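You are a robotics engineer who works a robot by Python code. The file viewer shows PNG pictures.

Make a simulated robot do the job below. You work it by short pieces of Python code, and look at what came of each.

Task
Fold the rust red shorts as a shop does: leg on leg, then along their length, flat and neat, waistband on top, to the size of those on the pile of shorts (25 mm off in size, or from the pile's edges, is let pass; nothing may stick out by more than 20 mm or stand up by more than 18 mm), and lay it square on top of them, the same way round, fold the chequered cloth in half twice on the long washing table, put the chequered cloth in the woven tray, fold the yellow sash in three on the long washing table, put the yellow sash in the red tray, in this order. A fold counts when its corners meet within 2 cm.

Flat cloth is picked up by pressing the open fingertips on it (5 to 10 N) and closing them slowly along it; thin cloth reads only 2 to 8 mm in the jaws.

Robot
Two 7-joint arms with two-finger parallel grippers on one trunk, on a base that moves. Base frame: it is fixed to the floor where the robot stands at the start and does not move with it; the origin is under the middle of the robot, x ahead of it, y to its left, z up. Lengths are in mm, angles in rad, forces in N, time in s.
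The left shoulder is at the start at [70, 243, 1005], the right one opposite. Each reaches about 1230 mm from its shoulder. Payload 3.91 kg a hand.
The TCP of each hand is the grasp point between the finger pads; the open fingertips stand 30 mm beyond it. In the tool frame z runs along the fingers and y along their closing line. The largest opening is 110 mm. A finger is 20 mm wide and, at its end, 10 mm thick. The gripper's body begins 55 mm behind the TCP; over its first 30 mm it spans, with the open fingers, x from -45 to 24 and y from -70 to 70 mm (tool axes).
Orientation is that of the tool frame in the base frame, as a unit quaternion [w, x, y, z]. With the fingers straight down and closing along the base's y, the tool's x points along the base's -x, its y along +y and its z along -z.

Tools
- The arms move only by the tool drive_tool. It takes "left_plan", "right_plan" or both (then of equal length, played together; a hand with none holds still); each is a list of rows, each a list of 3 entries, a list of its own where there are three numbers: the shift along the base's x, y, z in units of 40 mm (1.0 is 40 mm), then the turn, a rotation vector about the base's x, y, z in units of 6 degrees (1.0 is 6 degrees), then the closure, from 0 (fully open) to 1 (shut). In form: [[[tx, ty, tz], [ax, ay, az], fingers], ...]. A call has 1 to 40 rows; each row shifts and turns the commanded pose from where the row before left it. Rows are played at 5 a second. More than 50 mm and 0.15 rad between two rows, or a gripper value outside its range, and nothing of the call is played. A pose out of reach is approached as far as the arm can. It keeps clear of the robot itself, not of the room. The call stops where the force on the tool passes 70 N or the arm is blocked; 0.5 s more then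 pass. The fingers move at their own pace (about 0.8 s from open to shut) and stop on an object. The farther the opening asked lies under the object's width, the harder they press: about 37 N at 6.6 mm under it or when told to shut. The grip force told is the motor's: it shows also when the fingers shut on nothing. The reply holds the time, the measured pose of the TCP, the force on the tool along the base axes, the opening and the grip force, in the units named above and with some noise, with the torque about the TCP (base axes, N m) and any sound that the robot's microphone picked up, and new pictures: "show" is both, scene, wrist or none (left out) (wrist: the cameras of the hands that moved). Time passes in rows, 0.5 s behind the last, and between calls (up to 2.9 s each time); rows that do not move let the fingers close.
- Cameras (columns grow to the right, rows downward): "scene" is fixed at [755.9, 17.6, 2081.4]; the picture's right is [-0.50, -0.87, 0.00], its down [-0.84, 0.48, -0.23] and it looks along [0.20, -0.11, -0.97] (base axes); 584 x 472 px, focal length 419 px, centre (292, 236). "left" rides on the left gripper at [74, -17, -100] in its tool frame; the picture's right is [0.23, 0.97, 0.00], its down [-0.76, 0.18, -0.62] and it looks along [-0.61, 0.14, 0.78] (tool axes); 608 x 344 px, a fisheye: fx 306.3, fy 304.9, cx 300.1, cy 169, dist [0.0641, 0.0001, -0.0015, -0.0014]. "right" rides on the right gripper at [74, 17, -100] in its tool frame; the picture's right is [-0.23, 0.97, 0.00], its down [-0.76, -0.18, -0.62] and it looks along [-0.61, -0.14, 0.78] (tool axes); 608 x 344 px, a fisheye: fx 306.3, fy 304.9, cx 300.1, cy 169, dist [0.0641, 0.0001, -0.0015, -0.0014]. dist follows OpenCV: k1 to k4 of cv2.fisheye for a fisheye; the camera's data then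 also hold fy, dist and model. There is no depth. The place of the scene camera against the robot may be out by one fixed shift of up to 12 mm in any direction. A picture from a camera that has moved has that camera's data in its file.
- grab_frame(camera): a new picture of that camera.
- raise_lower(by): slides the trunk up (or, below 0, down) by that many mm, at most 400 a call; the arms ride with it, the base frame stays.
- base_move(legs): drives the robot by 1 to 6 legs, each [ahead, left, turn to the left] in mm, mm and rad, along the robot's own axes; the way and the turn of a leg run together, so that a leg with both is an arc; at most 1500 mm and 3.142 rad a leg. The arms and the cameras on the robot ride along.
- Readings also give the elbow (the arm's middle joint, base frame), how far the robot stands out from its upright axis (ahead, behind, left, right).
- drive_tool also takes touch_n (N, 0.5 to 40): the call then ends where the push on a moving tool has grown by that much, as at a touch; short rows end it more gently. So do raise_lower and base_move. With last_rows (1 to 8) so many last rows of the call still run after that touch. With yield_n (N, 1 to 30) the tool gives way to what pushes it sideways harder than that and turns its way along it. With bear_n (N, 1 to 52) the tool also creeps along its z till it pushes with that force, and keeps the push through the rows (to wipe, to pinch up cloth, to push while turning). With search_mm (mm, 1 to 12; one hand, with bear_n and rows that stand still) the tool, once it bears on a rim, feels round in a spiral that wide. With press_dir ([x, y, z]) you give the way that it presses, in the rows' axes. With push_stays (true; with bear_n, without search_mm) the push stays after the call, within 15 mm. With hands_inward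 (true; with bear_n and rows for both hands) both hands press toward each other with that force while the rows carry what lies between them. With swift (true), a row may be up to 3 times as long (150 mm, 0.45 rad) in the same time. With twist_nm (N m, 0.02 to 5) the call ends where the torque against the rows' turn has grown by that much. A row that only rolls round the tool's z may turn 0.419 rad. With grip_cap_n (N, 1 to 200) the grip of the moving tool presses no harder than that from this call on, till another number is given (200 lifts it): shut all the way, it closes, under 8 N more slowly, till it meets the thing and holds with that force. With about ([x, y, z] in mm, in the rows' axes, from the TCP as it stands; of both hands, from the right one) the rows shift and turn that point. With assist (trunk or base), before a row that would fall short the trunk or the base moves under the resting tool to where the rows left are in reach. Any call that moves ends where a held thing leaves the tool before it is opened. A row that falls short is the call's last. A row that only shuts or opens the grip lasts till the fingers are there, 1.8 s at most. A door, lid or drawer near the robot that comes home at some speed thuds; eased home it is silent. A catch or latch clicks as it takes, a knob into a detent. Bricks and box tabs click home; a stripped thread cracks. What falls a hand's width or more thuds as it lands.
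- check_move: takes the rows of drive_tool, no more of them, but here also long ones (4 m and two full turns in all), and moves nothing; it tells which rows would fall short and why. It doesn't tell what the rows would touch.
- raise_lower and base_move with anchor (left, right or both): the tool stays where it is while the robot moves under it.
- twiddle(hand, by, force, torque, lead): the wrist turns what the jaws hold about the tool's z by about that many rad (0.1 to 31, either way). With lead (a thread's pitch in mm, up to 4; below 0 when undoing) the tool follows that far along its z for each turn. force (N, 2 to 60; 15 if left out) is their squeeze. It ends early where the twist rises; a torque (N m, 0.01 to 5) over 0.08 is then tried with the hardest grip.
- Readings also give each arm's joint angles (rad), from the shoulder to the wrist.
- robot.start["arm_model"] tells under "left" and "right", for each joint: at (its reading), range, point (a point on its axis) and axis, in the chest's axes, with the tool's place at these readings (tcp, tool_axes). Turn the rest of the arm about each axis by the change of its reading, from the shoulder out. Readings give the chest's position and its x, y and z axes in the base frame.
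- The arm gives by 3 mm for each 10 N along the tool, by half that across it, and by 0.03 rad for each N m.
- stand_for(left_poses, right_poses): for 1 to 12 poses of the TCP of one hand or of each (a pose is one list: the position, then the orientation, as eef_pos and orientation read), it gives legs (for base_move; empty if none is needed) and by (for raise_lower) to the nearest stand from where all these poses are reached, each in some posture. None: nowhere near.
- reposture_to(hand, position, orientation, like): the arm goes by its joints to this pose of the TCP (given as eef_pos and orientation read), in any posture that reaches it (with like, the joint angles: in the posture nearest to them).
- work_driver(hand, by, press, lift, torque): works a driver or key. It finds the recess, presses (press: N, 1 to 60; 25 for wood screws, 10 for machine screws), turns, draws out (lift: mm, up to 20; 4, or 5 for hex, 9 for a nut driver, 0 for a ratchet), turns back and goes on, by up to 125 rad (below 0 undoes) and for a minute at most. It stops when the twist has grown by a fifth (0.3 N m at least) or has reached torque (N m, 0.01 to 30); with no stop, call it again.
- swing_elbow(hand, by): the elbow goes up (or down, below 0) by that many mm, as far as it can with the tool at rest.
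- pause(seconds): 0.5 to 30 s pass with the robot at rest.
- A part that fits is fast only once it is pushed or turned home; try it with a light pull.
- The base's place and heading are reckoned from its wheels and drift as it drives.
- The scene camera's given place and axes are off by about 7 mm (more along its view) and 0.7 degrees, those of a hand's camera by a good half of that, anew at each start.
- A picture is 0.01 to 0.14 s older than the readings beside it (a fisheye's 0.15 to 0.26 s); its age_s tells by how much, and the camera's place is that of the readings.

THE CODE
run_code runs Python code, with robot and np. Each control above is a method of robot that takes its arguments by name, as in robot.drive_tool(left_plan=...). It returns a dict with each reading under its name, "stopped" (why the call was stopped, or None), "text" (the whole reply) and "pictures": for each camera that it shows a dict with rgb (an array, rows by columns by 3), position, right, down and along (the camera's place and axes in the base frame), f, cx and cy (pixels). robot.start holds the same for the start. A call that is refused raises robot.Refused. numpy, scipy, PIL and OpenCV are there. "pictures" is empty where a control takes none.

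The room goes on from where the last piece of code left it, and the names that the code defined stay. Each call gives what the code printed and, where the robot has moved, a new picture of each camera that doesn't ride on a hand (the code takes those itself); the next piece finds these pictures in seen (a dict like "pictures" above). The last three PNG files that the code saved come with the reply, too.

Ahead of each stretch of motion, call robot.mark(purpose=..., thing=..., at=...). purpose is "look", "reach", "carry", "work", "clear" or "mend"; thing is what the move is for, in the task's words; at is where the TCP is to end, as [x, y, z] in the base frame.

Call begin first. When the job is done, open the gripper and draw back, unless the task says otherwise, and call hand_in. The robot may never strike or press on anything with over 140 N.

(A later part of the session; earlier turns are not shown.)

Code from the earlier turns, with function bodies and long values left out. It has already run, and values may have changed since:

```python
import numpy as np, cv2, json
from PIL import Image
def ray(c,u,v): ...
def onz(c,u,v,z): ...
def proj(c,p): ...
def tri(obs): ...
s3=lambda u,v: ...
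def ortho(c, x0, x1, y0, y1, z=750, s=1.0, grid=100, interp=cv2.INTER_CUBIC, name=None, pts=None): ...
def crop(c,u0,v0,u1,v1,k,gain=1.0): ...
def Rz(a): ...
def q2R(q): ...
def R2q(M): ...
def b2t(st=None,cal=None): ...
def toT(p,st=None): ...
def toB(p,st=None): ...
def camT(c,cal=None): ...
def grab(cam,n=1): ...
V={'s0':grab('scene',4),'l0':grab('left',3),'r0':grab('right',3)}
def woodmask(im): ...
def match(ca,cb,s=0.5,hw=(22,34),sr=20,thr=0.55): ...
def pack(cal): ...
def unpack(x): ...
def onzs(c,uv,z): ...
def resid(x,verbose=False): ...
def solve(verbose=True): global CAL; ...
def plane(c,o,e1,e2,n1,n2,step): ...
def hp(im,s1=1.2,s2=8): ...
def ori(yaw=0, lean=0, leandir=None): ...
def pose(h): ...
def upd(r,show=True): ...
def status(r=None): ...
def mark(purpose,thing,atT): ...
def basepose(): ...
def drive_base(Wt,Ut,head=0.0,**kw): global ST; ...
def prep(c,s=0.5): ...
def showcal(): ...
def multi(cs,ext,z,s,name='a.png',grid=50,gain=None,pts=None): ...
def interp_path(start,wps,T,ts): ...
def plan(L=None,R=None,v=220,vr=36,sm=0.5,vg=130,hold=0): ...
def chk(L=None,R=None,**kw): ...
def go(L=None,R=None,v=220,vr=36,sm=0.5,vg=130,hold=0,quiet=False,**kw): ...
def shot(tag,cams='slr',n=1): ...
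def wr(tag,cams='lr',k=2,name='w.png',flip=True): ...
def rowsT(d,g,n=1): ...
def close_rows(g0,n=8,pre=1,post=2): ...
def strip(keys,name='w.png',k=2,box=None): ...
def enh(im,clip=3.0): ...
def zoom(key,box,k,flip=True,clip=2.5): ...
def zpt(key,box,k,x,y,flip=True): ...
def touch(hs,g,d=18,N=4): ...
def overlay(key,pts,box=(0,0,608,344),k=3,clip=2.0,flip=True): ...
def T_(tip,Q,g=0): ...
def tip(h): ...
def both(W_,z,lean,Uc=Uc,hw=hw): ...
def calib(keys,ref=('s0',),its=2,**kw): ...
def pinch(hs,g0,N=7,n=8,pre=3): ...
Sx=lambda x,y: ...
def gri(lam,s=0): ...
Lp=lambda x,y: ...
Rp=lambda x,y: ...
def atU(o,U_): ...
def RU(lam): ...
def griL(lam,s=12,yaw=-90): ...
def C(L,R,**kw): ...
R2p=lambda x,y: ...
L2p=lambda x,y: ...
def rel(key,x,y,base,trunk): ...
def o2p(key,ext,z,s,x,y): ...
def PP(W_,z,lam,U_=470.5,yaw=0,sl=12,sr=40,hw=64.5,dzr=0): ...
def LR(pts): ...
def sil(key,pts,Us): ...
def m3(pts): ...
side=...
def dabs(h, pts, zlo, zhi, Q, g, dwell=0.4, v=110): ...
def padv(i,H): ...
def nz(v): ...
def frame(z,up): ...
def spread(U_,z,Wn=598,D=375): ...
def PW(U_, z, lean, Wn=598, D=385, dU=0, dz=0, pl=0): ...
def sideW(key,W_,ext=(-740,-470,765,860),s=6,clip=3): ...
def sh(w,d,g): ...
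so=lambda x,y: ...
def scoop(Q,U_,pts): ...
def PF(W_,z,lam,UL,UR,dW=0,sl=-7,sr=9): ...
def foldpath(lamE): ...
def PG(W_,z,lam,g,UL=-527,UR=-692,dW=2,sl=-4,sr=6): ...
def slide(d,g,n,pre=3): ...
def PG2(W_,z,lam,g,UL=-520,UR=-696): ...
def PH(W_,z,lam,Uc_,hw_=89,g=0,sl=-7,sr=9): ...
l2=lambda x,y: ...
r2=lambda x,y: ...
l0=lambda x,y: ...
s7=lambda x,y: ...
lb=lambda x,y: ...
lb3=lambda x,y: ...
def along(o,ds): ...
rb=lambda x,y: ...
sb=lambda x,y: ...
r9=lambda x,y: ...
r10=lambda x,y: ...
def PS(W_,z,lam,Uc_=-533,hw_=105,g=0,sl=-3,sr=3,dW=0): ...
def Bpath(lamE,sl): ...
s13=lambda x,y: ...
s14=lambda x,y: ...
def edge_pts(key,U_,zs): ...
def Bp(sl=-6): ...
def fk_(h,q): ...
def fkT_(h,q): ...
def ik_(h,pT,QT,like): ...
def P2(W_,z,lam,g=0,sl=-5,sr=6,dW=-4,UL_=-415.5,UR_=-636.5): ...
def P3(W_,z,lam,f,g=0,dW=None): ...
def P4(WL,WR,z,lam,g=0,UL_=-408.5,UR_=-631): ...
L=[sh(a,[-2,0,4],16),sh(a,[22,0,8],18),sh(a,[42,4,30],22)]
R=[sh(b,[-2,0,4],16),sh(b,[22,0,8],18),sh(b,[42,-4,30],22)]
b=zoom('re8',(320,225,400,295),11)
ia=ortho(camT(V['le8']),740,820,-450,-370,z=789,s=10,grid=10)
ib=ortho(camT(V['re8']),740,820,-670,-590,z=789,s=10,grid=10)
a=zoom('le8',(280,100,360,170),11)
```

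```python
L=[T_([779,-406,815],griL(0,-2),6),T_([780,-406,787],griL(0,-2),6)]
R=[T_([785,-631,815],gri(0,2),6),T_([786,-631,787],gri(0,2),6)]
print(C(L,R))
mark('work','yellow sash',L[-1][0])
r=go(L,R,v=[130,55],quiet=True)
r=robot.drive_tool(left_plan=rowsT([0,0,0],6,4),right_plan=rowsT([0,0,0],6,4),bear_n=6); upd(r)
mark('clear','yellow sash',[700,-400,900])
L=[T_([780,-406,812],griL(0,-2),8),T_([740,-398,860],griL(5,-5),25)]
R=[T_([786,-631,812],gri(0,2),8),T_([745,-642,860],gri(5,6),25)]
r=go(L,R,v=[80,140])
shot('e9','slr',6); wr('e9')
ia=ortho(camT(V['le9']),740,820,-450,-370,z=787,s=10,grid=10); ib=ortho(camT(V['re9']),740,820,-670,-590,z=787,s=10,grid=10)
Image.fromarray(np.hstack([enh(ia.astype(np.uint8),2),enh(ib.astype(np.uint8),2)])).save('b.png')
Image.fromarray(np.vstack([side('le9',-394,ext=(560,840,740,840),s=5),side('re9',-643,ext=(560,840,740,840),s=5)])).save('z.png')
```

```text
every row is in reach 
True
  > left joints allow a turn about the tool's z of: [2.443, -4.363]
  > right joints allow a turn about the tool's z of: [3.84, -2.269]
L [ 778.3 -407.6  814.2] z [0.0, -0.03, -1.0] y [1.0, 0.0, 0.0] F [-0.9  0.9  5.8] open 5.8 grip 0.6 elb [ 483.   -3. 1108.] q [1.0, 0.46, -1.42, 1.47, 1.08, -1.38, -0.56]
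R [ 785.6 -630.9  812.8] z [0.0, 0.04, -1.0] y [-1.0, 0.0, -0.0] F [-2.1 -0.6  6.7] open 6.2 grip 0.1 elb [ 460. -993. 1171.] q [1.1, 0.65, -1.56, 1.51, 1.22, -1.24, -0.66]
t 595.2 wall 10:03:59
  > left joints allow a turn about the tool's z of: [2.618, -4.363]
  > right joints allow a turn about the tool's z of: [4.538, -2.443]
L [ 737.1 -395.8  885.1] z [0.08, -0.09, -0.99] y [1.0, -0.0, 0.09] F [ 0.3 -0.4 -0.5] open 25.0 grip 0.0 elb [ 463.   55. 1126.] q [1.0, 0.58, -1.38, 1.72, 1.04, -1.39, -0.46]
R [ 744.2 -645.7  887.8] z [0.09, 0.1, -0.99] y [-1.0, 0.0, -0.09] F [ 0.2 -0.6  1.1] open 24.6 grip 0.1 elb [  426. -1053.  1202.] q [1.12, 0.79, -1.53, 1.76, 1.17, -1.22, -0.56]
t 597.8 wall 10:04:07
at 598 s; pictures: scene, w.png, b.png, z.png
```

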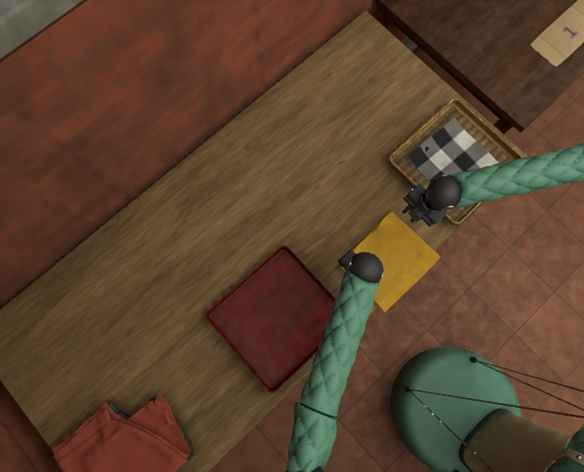

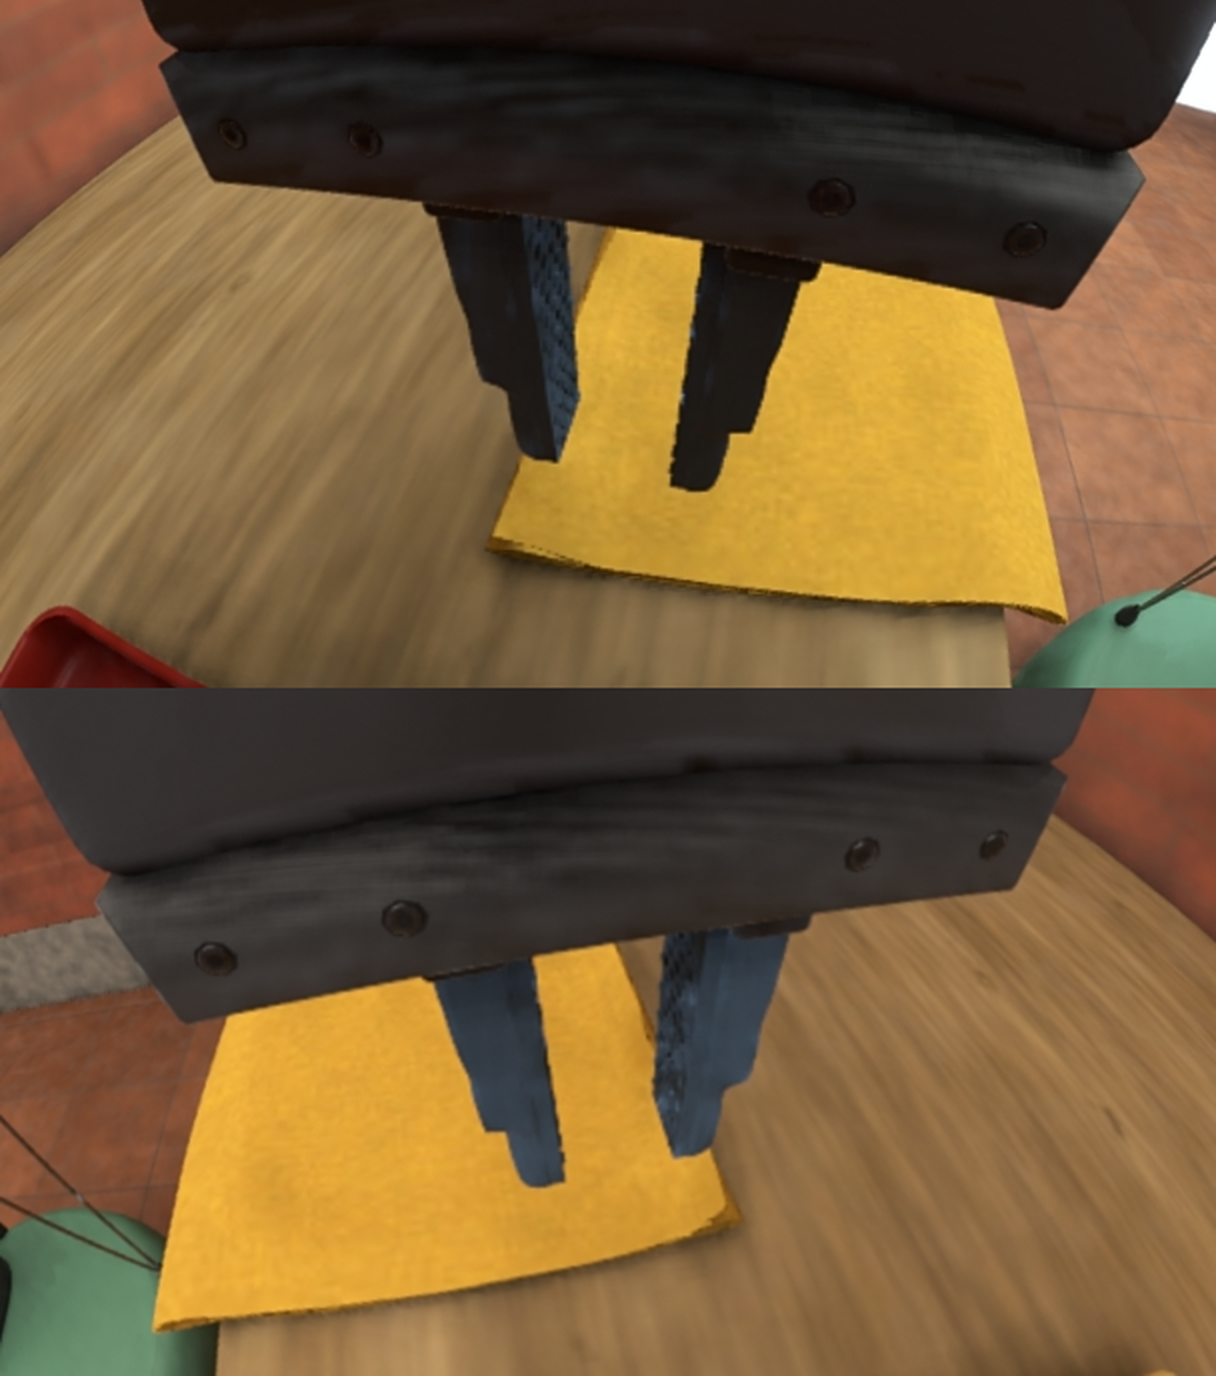

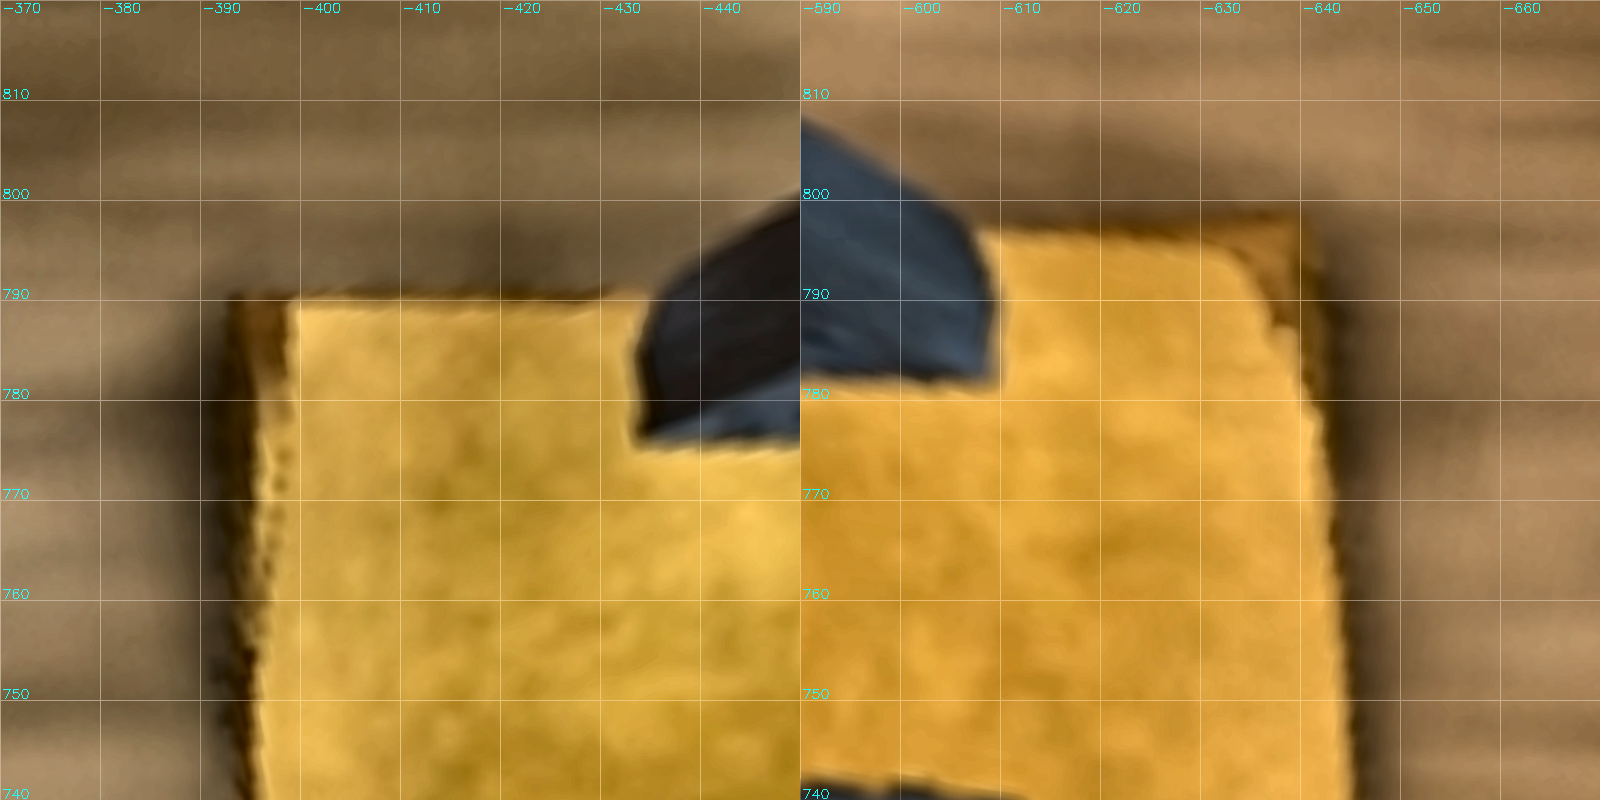

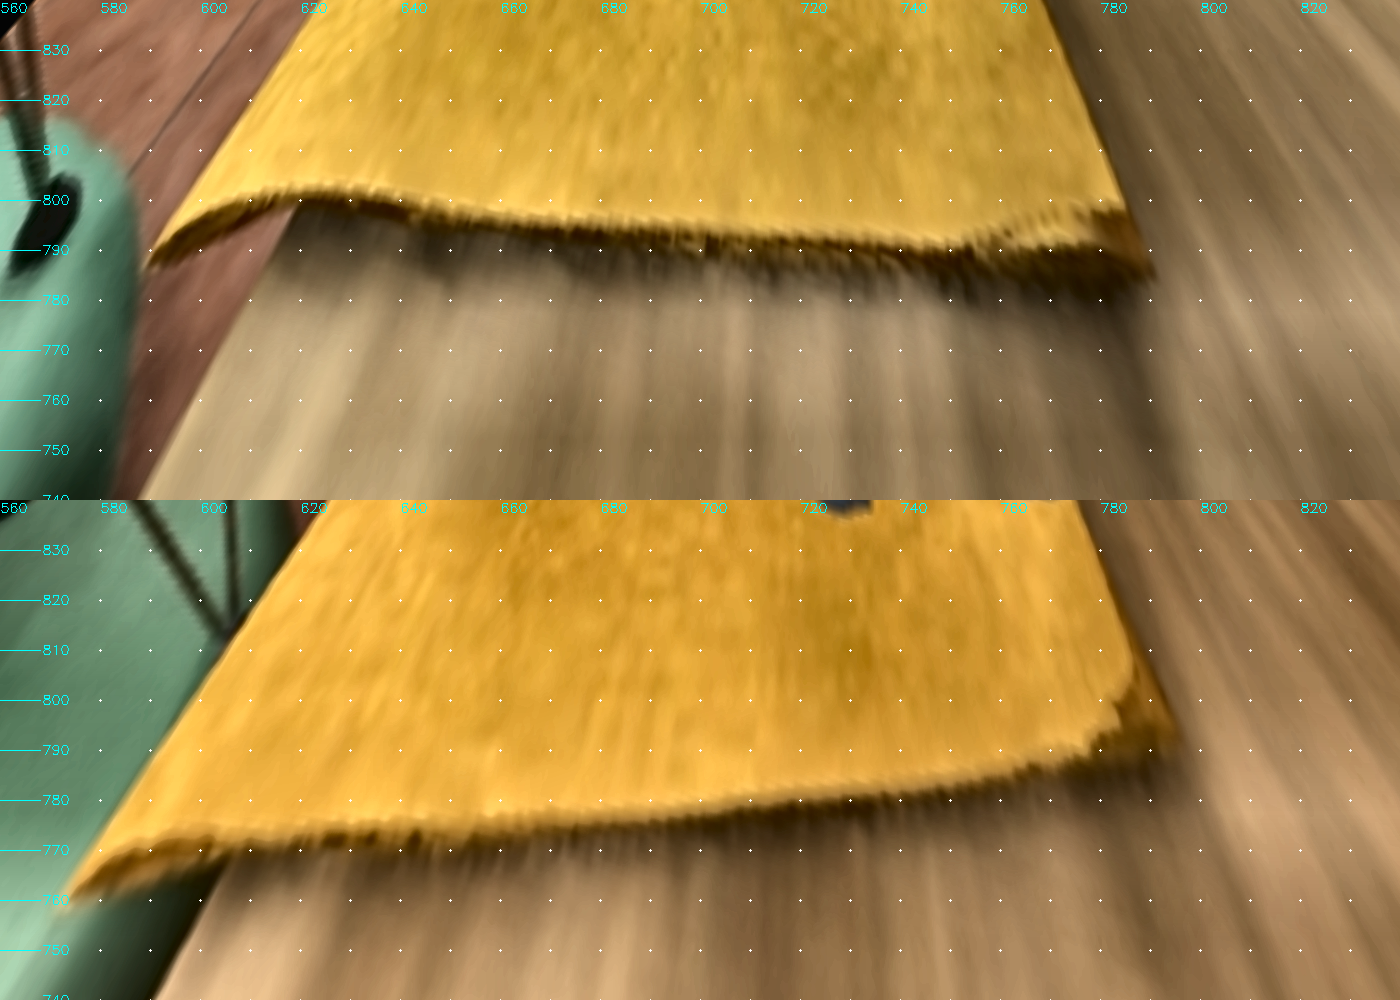

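```python
eL=(740,820,-450,-370); eR=(740,820,-670,-590)
print('L hem',tri([o2p('le8',eL,789,10,285,330),o2p('le9',eL,787,10,298,298)]))
print('L fold',tri([o2p('le8',eL,789,10,228,282),o2p('le9',eL,787,10,232,298)]))
print('R hem',tri([o2p('re8',eR,789,10,435,305),o2p('re9',eR,787,10,432,255)]))
print('R fold',tri([o2p('re8',eR,789,10,518,208),o2p('re9',eR,787,10,500,212)]))
multi([V['se0']],(600,980,-350,50),808,2.5,name='a.png',grid=20)
```

```text
L hem (array([ 786.7, -395.8,  795.6]), [np.float64(0.2), np.float64(0.2)])
L fold (array([ 792.2, -395.5,  782. ]), [np.float64(0.2), np.float64(0.2)])
R hem (array([ 789.2, -639.5,  800.5]), [np.float64(0.3), np.float64(0.3)])
R fold (array([ 799.4, -639.7,  785.3]), [np.float64(0.4), np.float64(0.4)])
at 598 s; pictures: a.png
```

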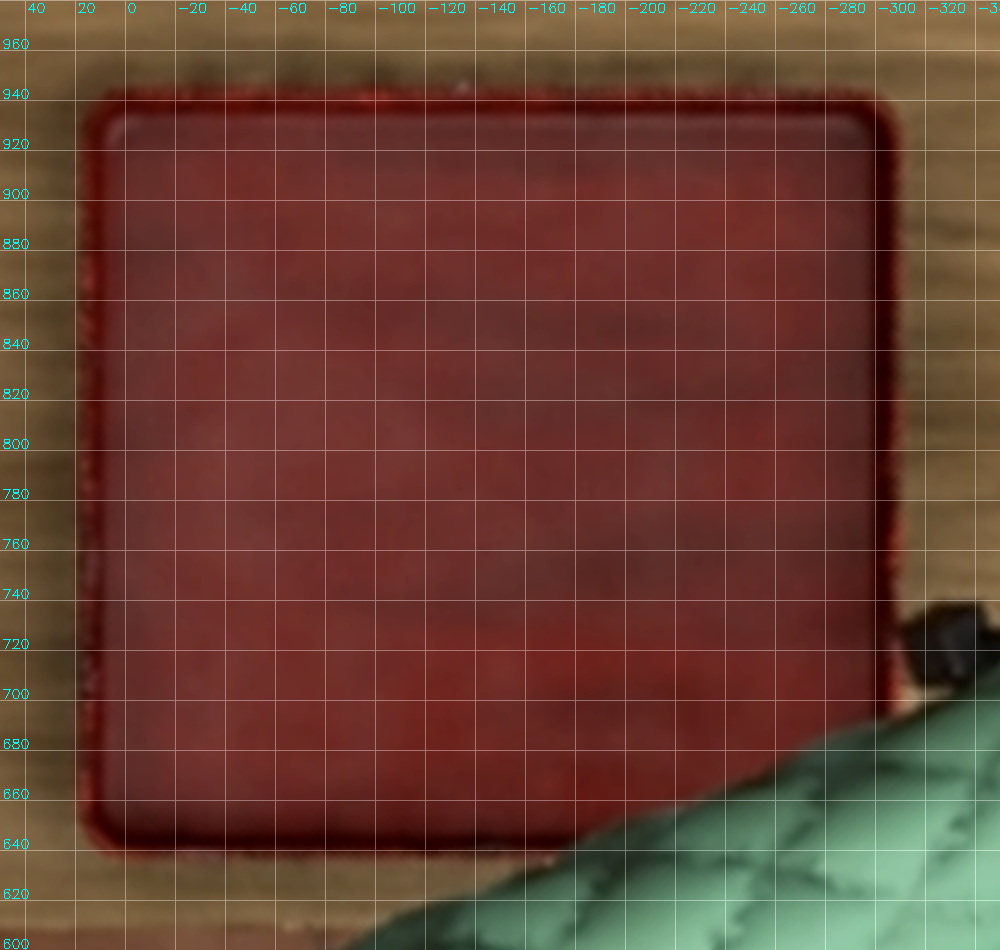

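```python
QL=griL(68,-7);QR=gri(68,9)
UL,UR=-421,-623
L=[T_([640,-410,850],griL(20,-6),38),T_([565,-418,820],griL(42,-6),50),T_([548,-421,780],griL(62,-7),56)]+scoop(QL,UL,[(565,742,58),(601,742,58)])
R=[T_([642,-632,850],gri(20,7),38),T_([565,-626,820],gri(42,8),50),T_([548,-623,780],gri(62,9),56)]+scoop(QR,UR,[(565,742,58),(601,742,58)])
print(C(L,R))
mark('reach','yellow sash',L[-1][0])
r=go(L,R,v=[160,160,150,120,70],vr=40)
shot('e10','lr',8); wr('e10')
Image.fromarray(np.vstack([side('le10',-396,ext=(560,840,740,840),s=5),side('re10',-642,ext=(560,840,740,840),s=5)])).save('z.png')
```

```text
every row is in reach 
True
  > left joints allow a turn about the tool's z of: [3.84, -4.189]
  > right joints allow a turn about the tool's z of: [4.887, -3.84]
L [ 584.7 -416.1  780.1] z [0.92, -0.12, -0.37] y [0.37, -0.0, 0.93] F [ 0.1 -0.2  0.5] open 57.8 grip 0.1 elb [ 340.   77. 1013.] q [0.67, 0.63, -1.67, 1.94, -0.62, -1.27, 0.22]
R [ 584.1 -627.7  781.2] z [0.91, 0.16, -0.37] y [-0.38, 0.0, -0.93] F [-0.  -0.1 -0.7] open 58.5 grip 0.1 elb [  265. -1090.  1064.] q [0.59, 0.88, -1.58, 2.0, -0.7, -1.05, 0.3]
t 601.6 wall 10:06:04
at 602 s; pictures: scene, w.png, z.png
```

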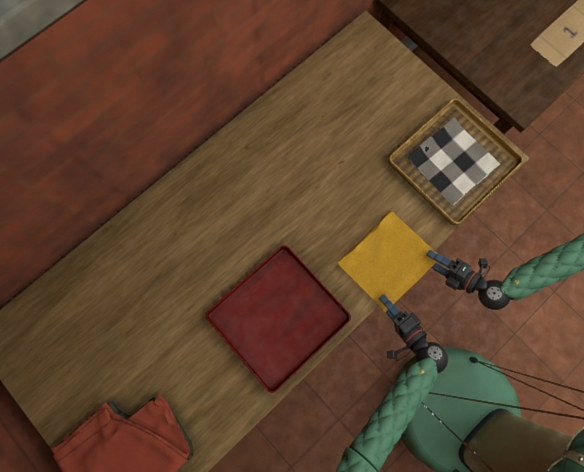

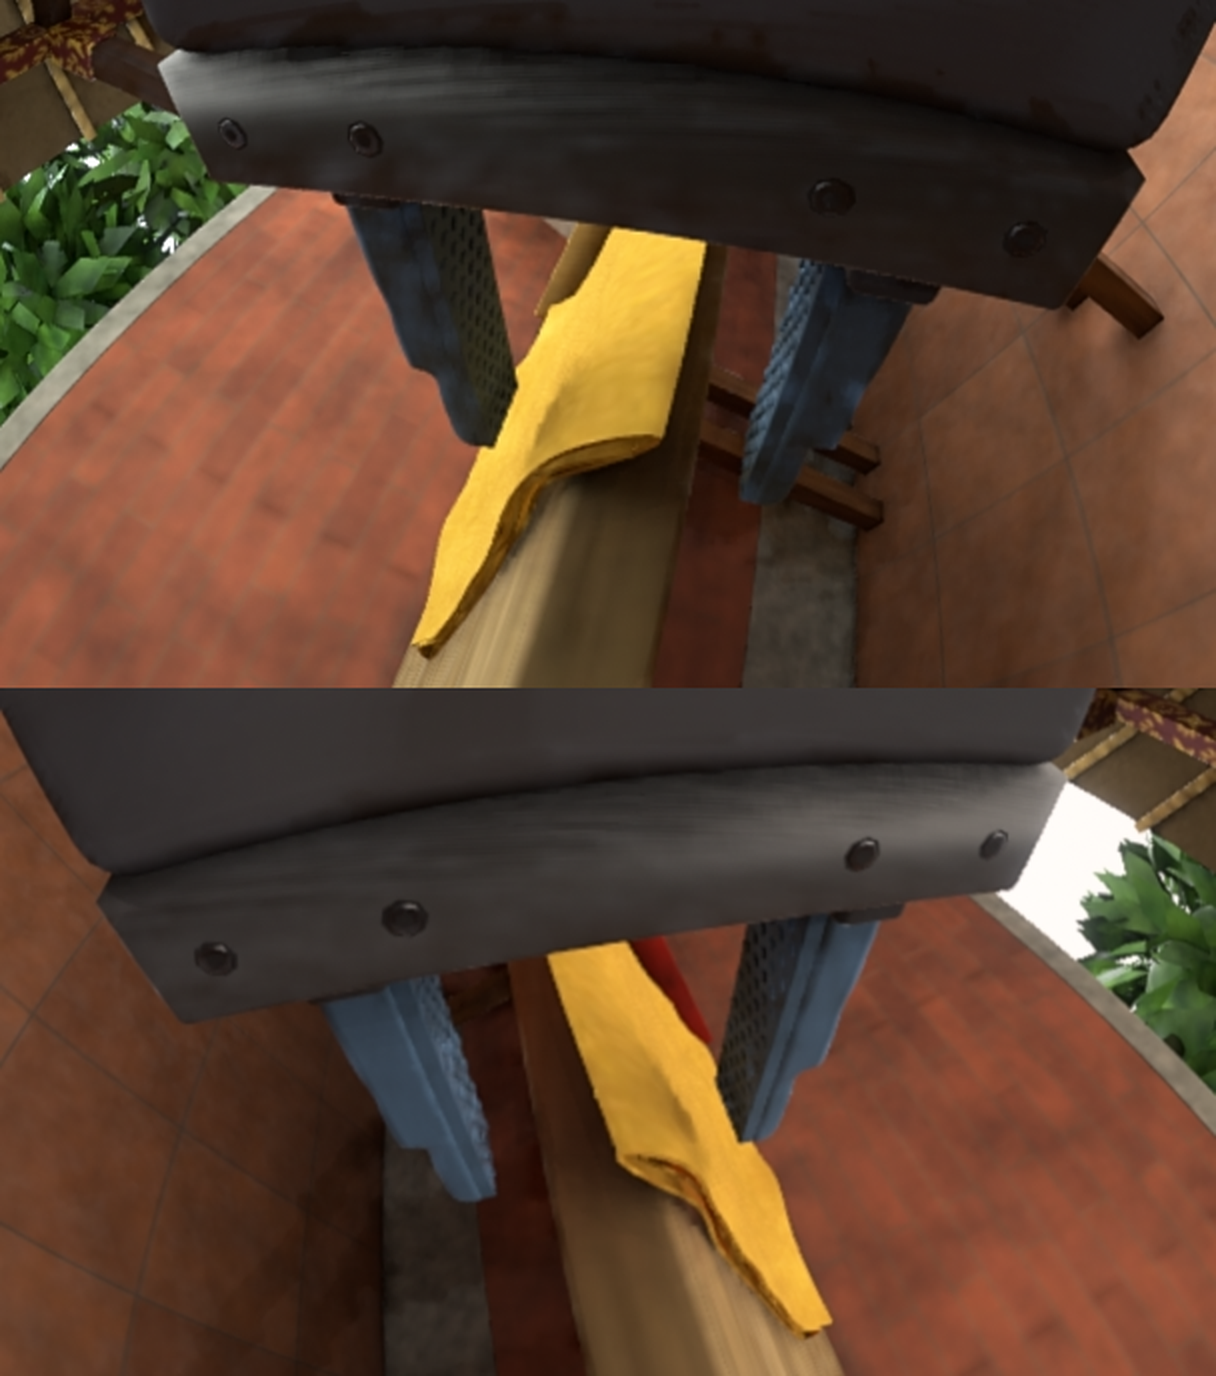

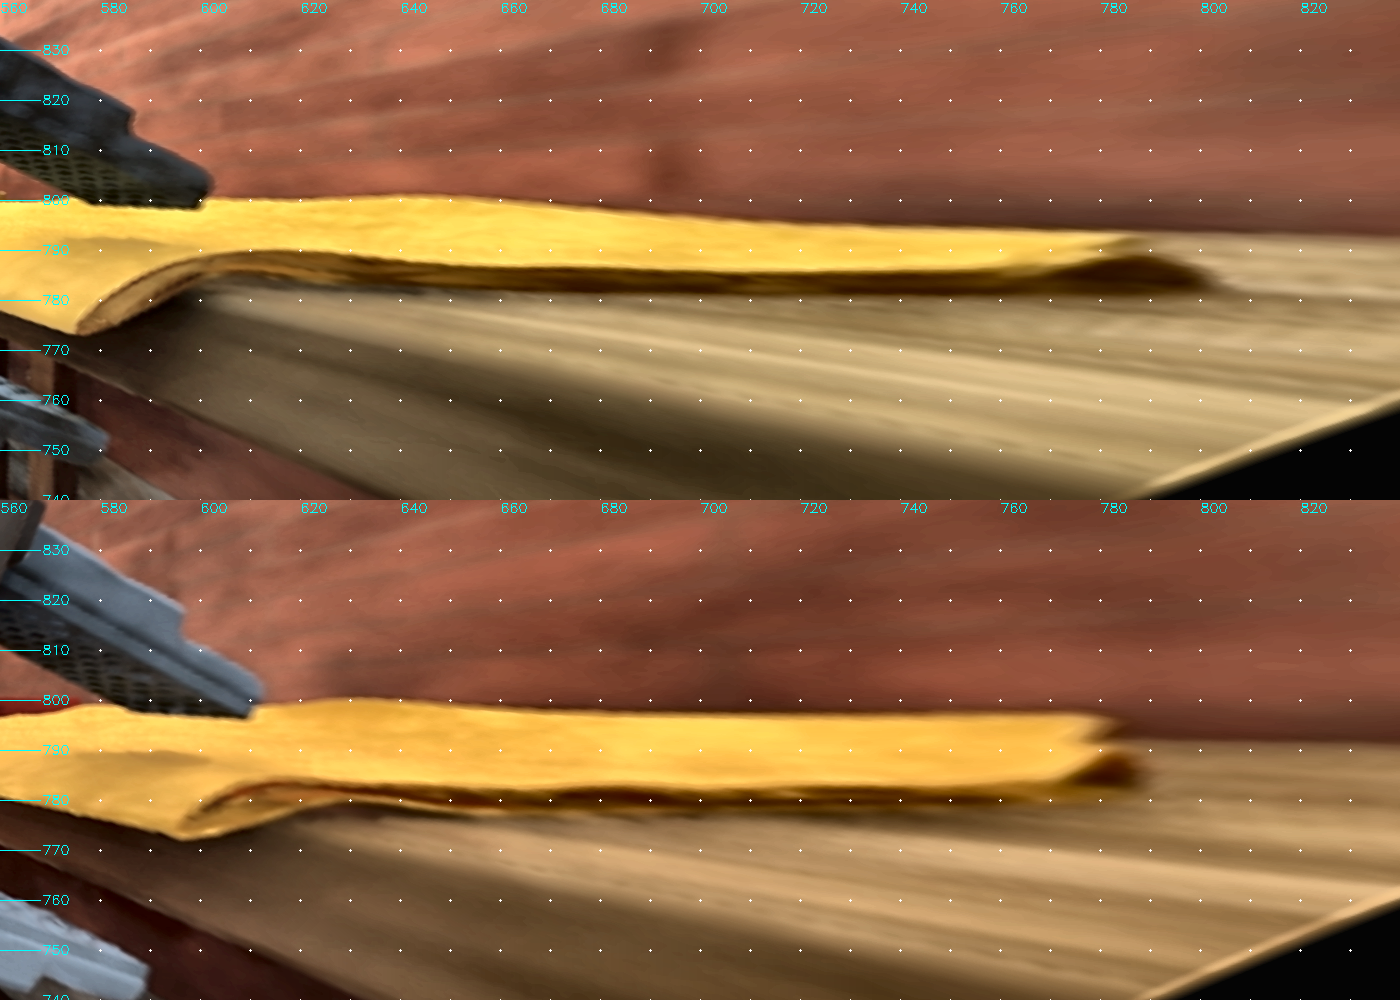

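```python
pth=[(602,770,48),(603,792,36),(611,793,28),(611,793,0)]
L=scoop(QL,UL,pth);R=scoop(QR,UR,pth)
mark('reach','yellow sash',L[-1][0])
r=go(L,R,v=45,vg=45,sm=0.3,hold=2)
shot('e11','slr',6); wr('e11')
multi([V['se11']],(540,840,-700,-350),788,3,name='b.png',grid=20)
Image.fromarray(np.vstack([side('le11',-399,ext=(560,840,740,840),s=5),side('re11',-645,ext=(560,840,740,840),s=5)])).save('z.png')
print(tip('left'),tip('right'))
```

```text
> left joints allow a turn about the tool's z of: [3.84, -4.189]
  > right joints allow a turn about the tool's z of: [4.712, -3.84]
L [ 583.6 -417.   805.7] z [0.92, -0.12, -0.38] y [0.38, -0.01, 0.92] F [-0.7 -0.  -1.2] open 4.6 grip 37.2 elb [ 343.   83. 1019.] q [0.68, 0.64, -1.65, 1.99, -0.58, -1.29, 0.18]
R [ 583.5 -627.4  804.9] z [0.91, 0.16, -0.37] y [-0.38, -0.0, -0.93] F [0.8 0.6 0.3] open 4.0 grip 12.4 elb [  266. -1096.  1075.] q [0.61, 0.9, -1.57, 2.05, -0.66, -1.07, 0.26]
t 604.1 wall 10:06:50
[ 611.2 -420.7  794.3] [ 610.9 -622.8  793.7]
at 604 s; pictures: scene, w.png, b.png, z.png
```

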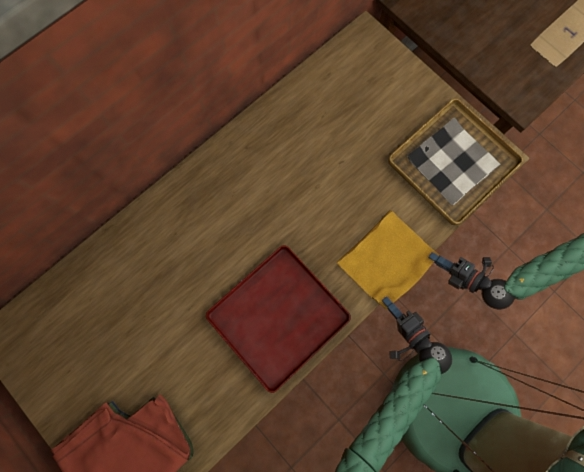

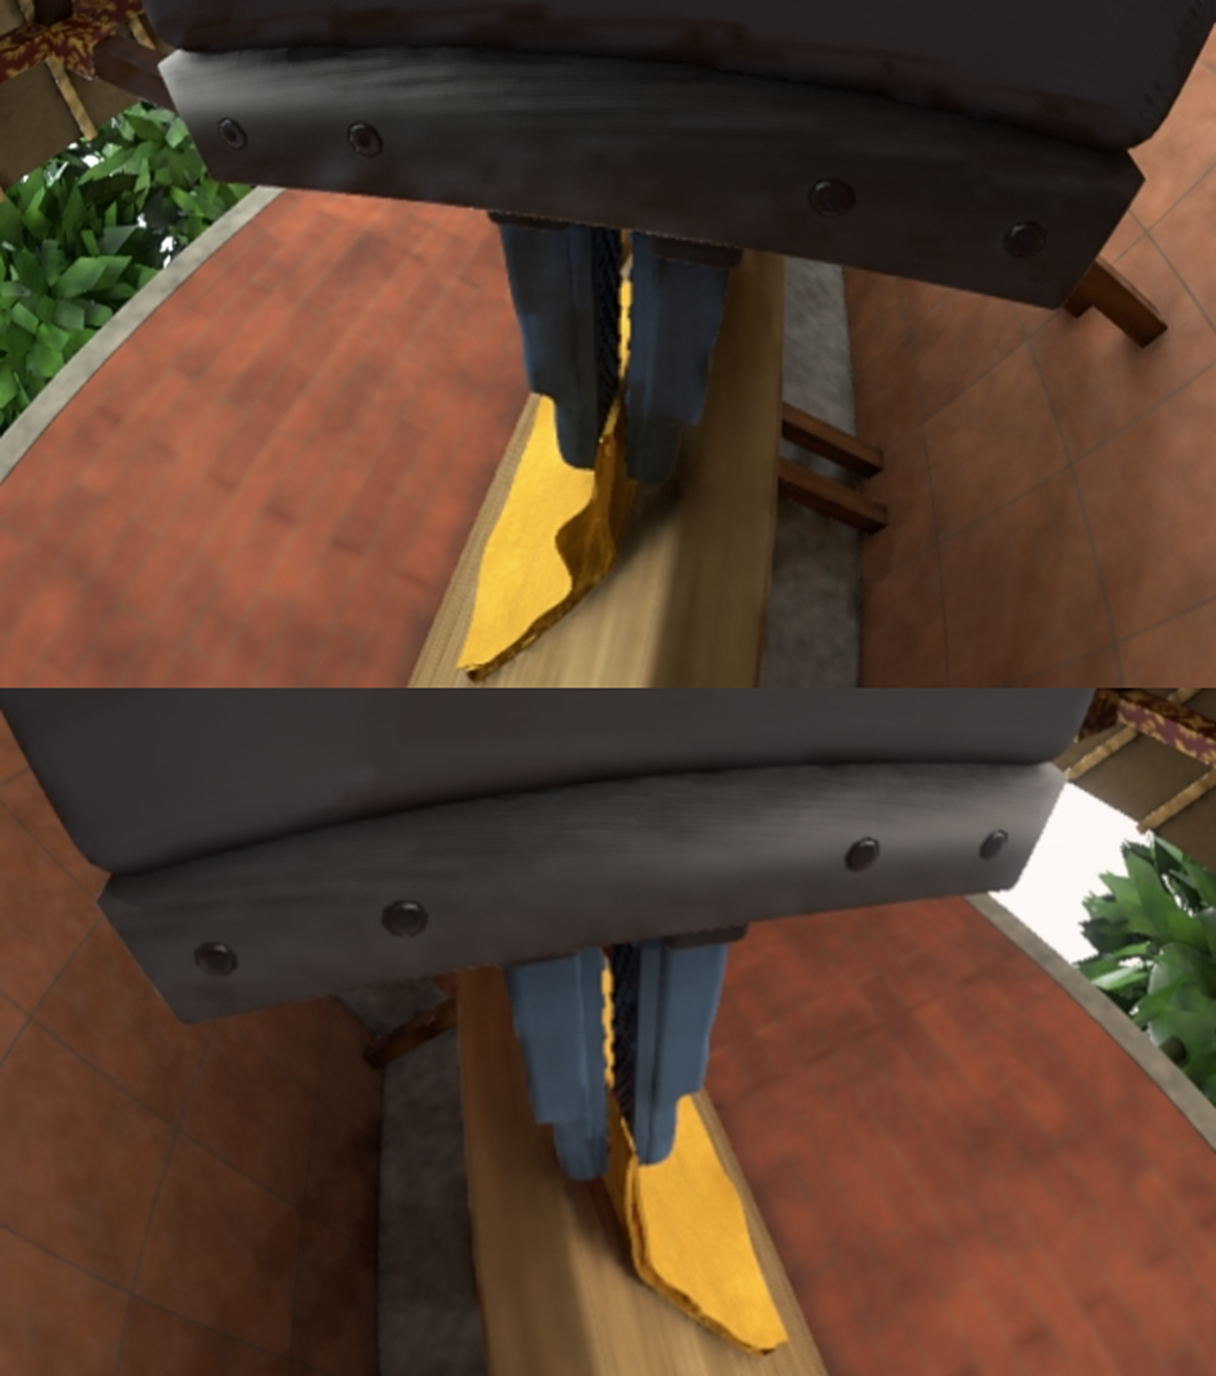

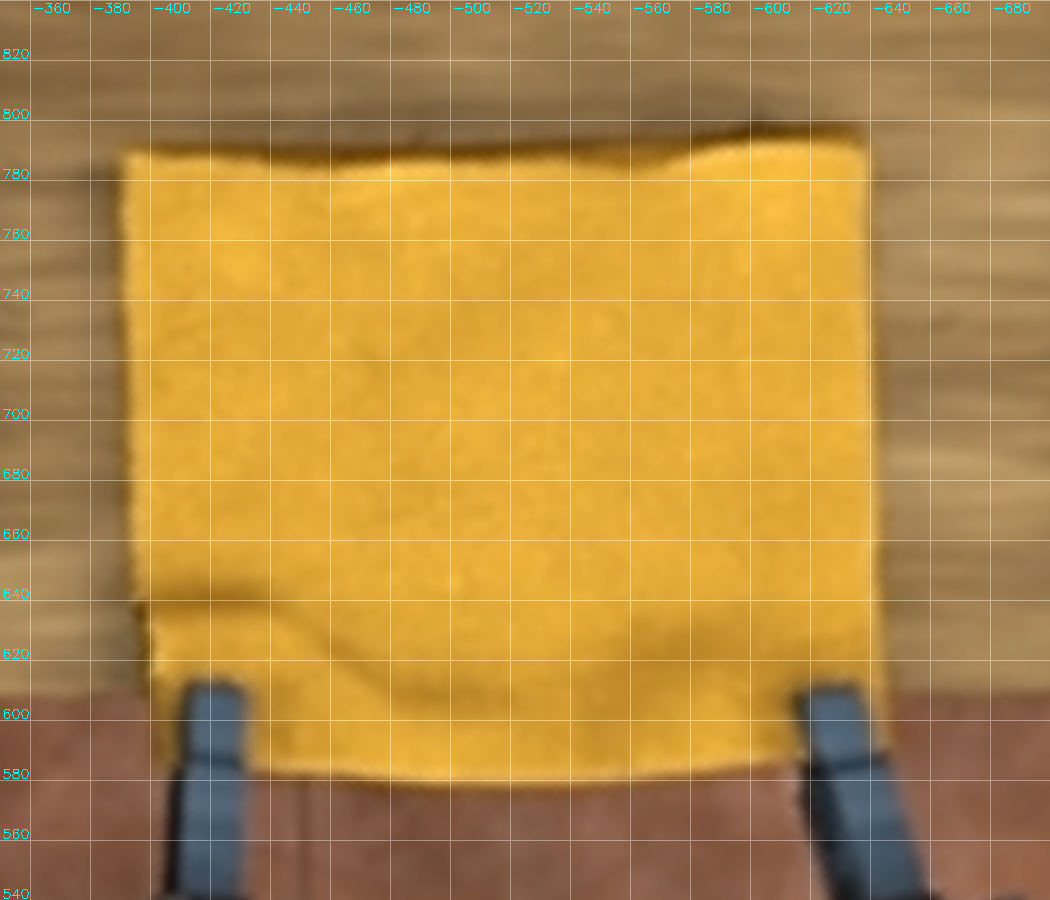

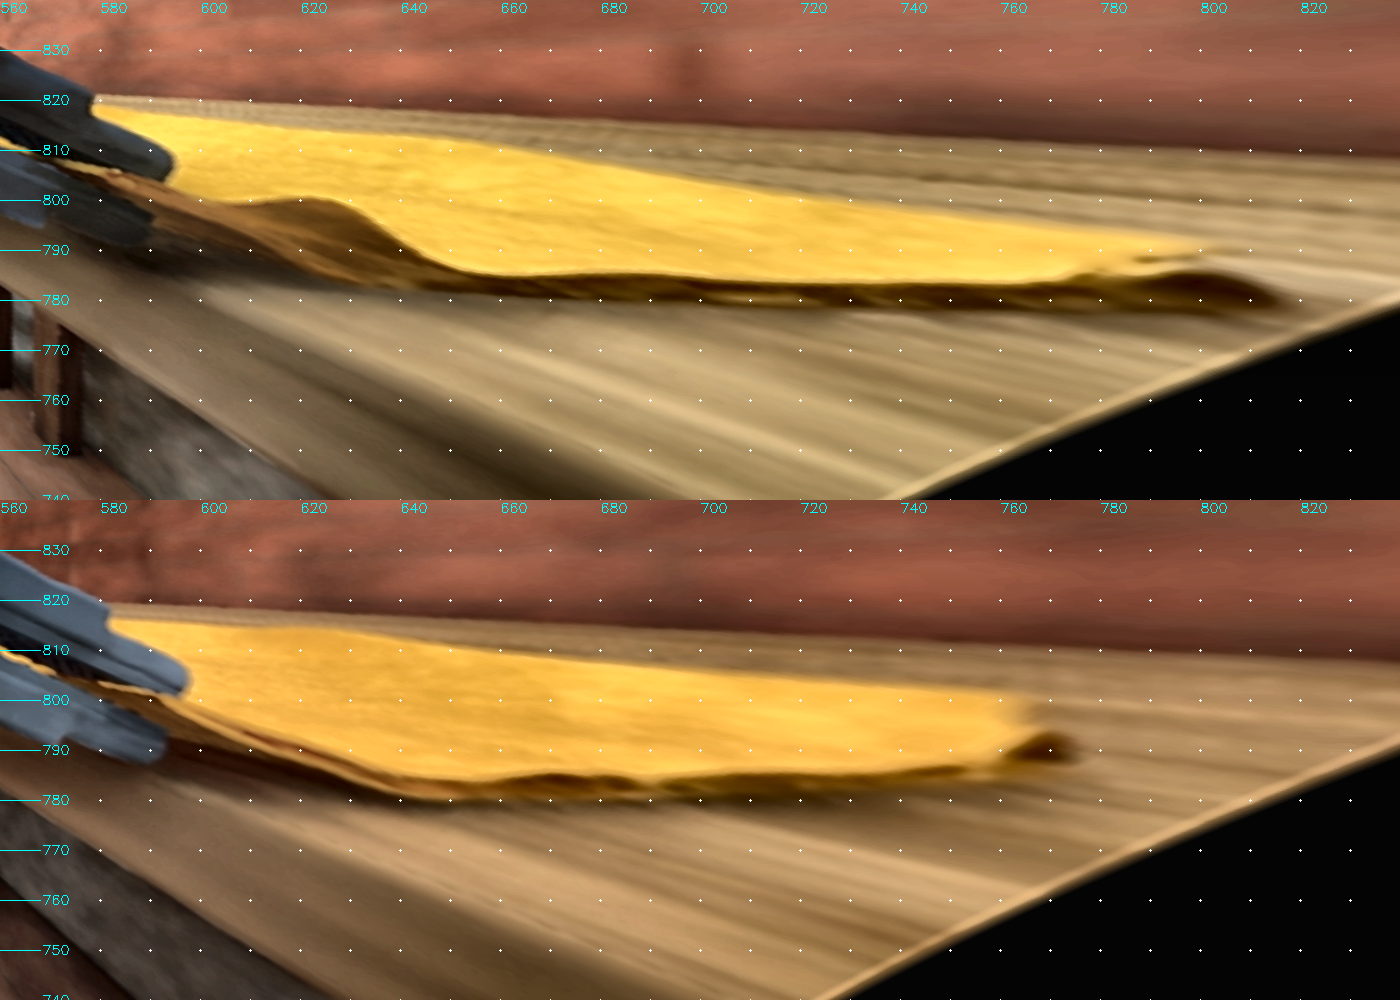

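```python
def P5(W_,z,lam,Uc_,g=0,hw_=101.5,sl=-7,sr=9): return T_([W_,Uc_+hw_,z],griL(lam,sl),g),T_([W_,Uc_-hw_,z],gri(lam,sr),g)
carry=[P5(622,835,56,-522),P5(665,912,36,-522),P5(735,995,18,-515),P5(800,1045,12,-440),P5(915,1048,12,-250),P5(972,1025,14,-150),P5(975,990,15,-146)]
lay=[P5(930,975,18,-146),P5(860,930,28,-146),P5(790,872,40,-146),P5(735,822,48,-146),P5(709,801,50,-146)]
print(C(*LR(carry))); print(C(*LR(carry+lay)))
```

```text
every row is in reach 
True
    every row is in reach 
True
at 604 s; pictures: scene
```

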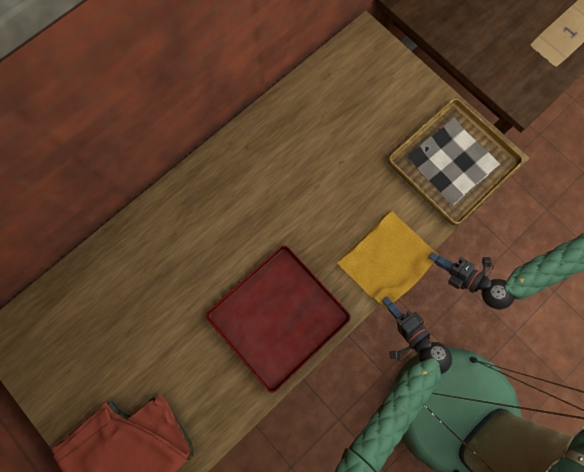

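```python
mark('carry','yellow sash',carry[-1][0][0])
r=go(*LR(carry),v=[100,130,150,170,170,130,80],sm=0.8)
shot('e12','slr',4); wr('e12')
Image.fromarray(np.hstack([side('le12',-23,ext=(880,1060,760,1020),s=4),side('re12',-269,ext=(880,1060,760,1020),s=4)])).save('z.png')
print(tip('left'),tip('right'))
```

```text
> left joints allow a turn about the tool's z of: [1.745, -5.236]
  > right joints allow a turn about the tool's z of: [4.014, -2.269]
L [ 968.3  -43.1 1018.8] z [0.26, -0.12, -0.96] y [0.97, 0.01, 0.26] F [ 0.4  0.4 -0.5] open 4.5 grip 36.9 elb [ 435.  150. 1232.] q [1.18, 0.79, -1.21, 1.27, 1.28, -1.26, -1.15]
R [ 965.9 -251.6 1017.1] z [0.26, 0.15, -0.95] y [-0.96, -0.0, -0.27] F [-0.4 -0.3 -0.6] open 4.0 grip 11.9 elb [ 585. -670. 1247.] q [1.33, 0.02, -1.47, 0.98, 1.18, -1.22, -0.61]
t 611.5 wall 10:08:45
[976.1 -46.6 990. ] [ 973.8 -247.   988.5]
at 612 s; pictures: scene, w.png, z.png
```

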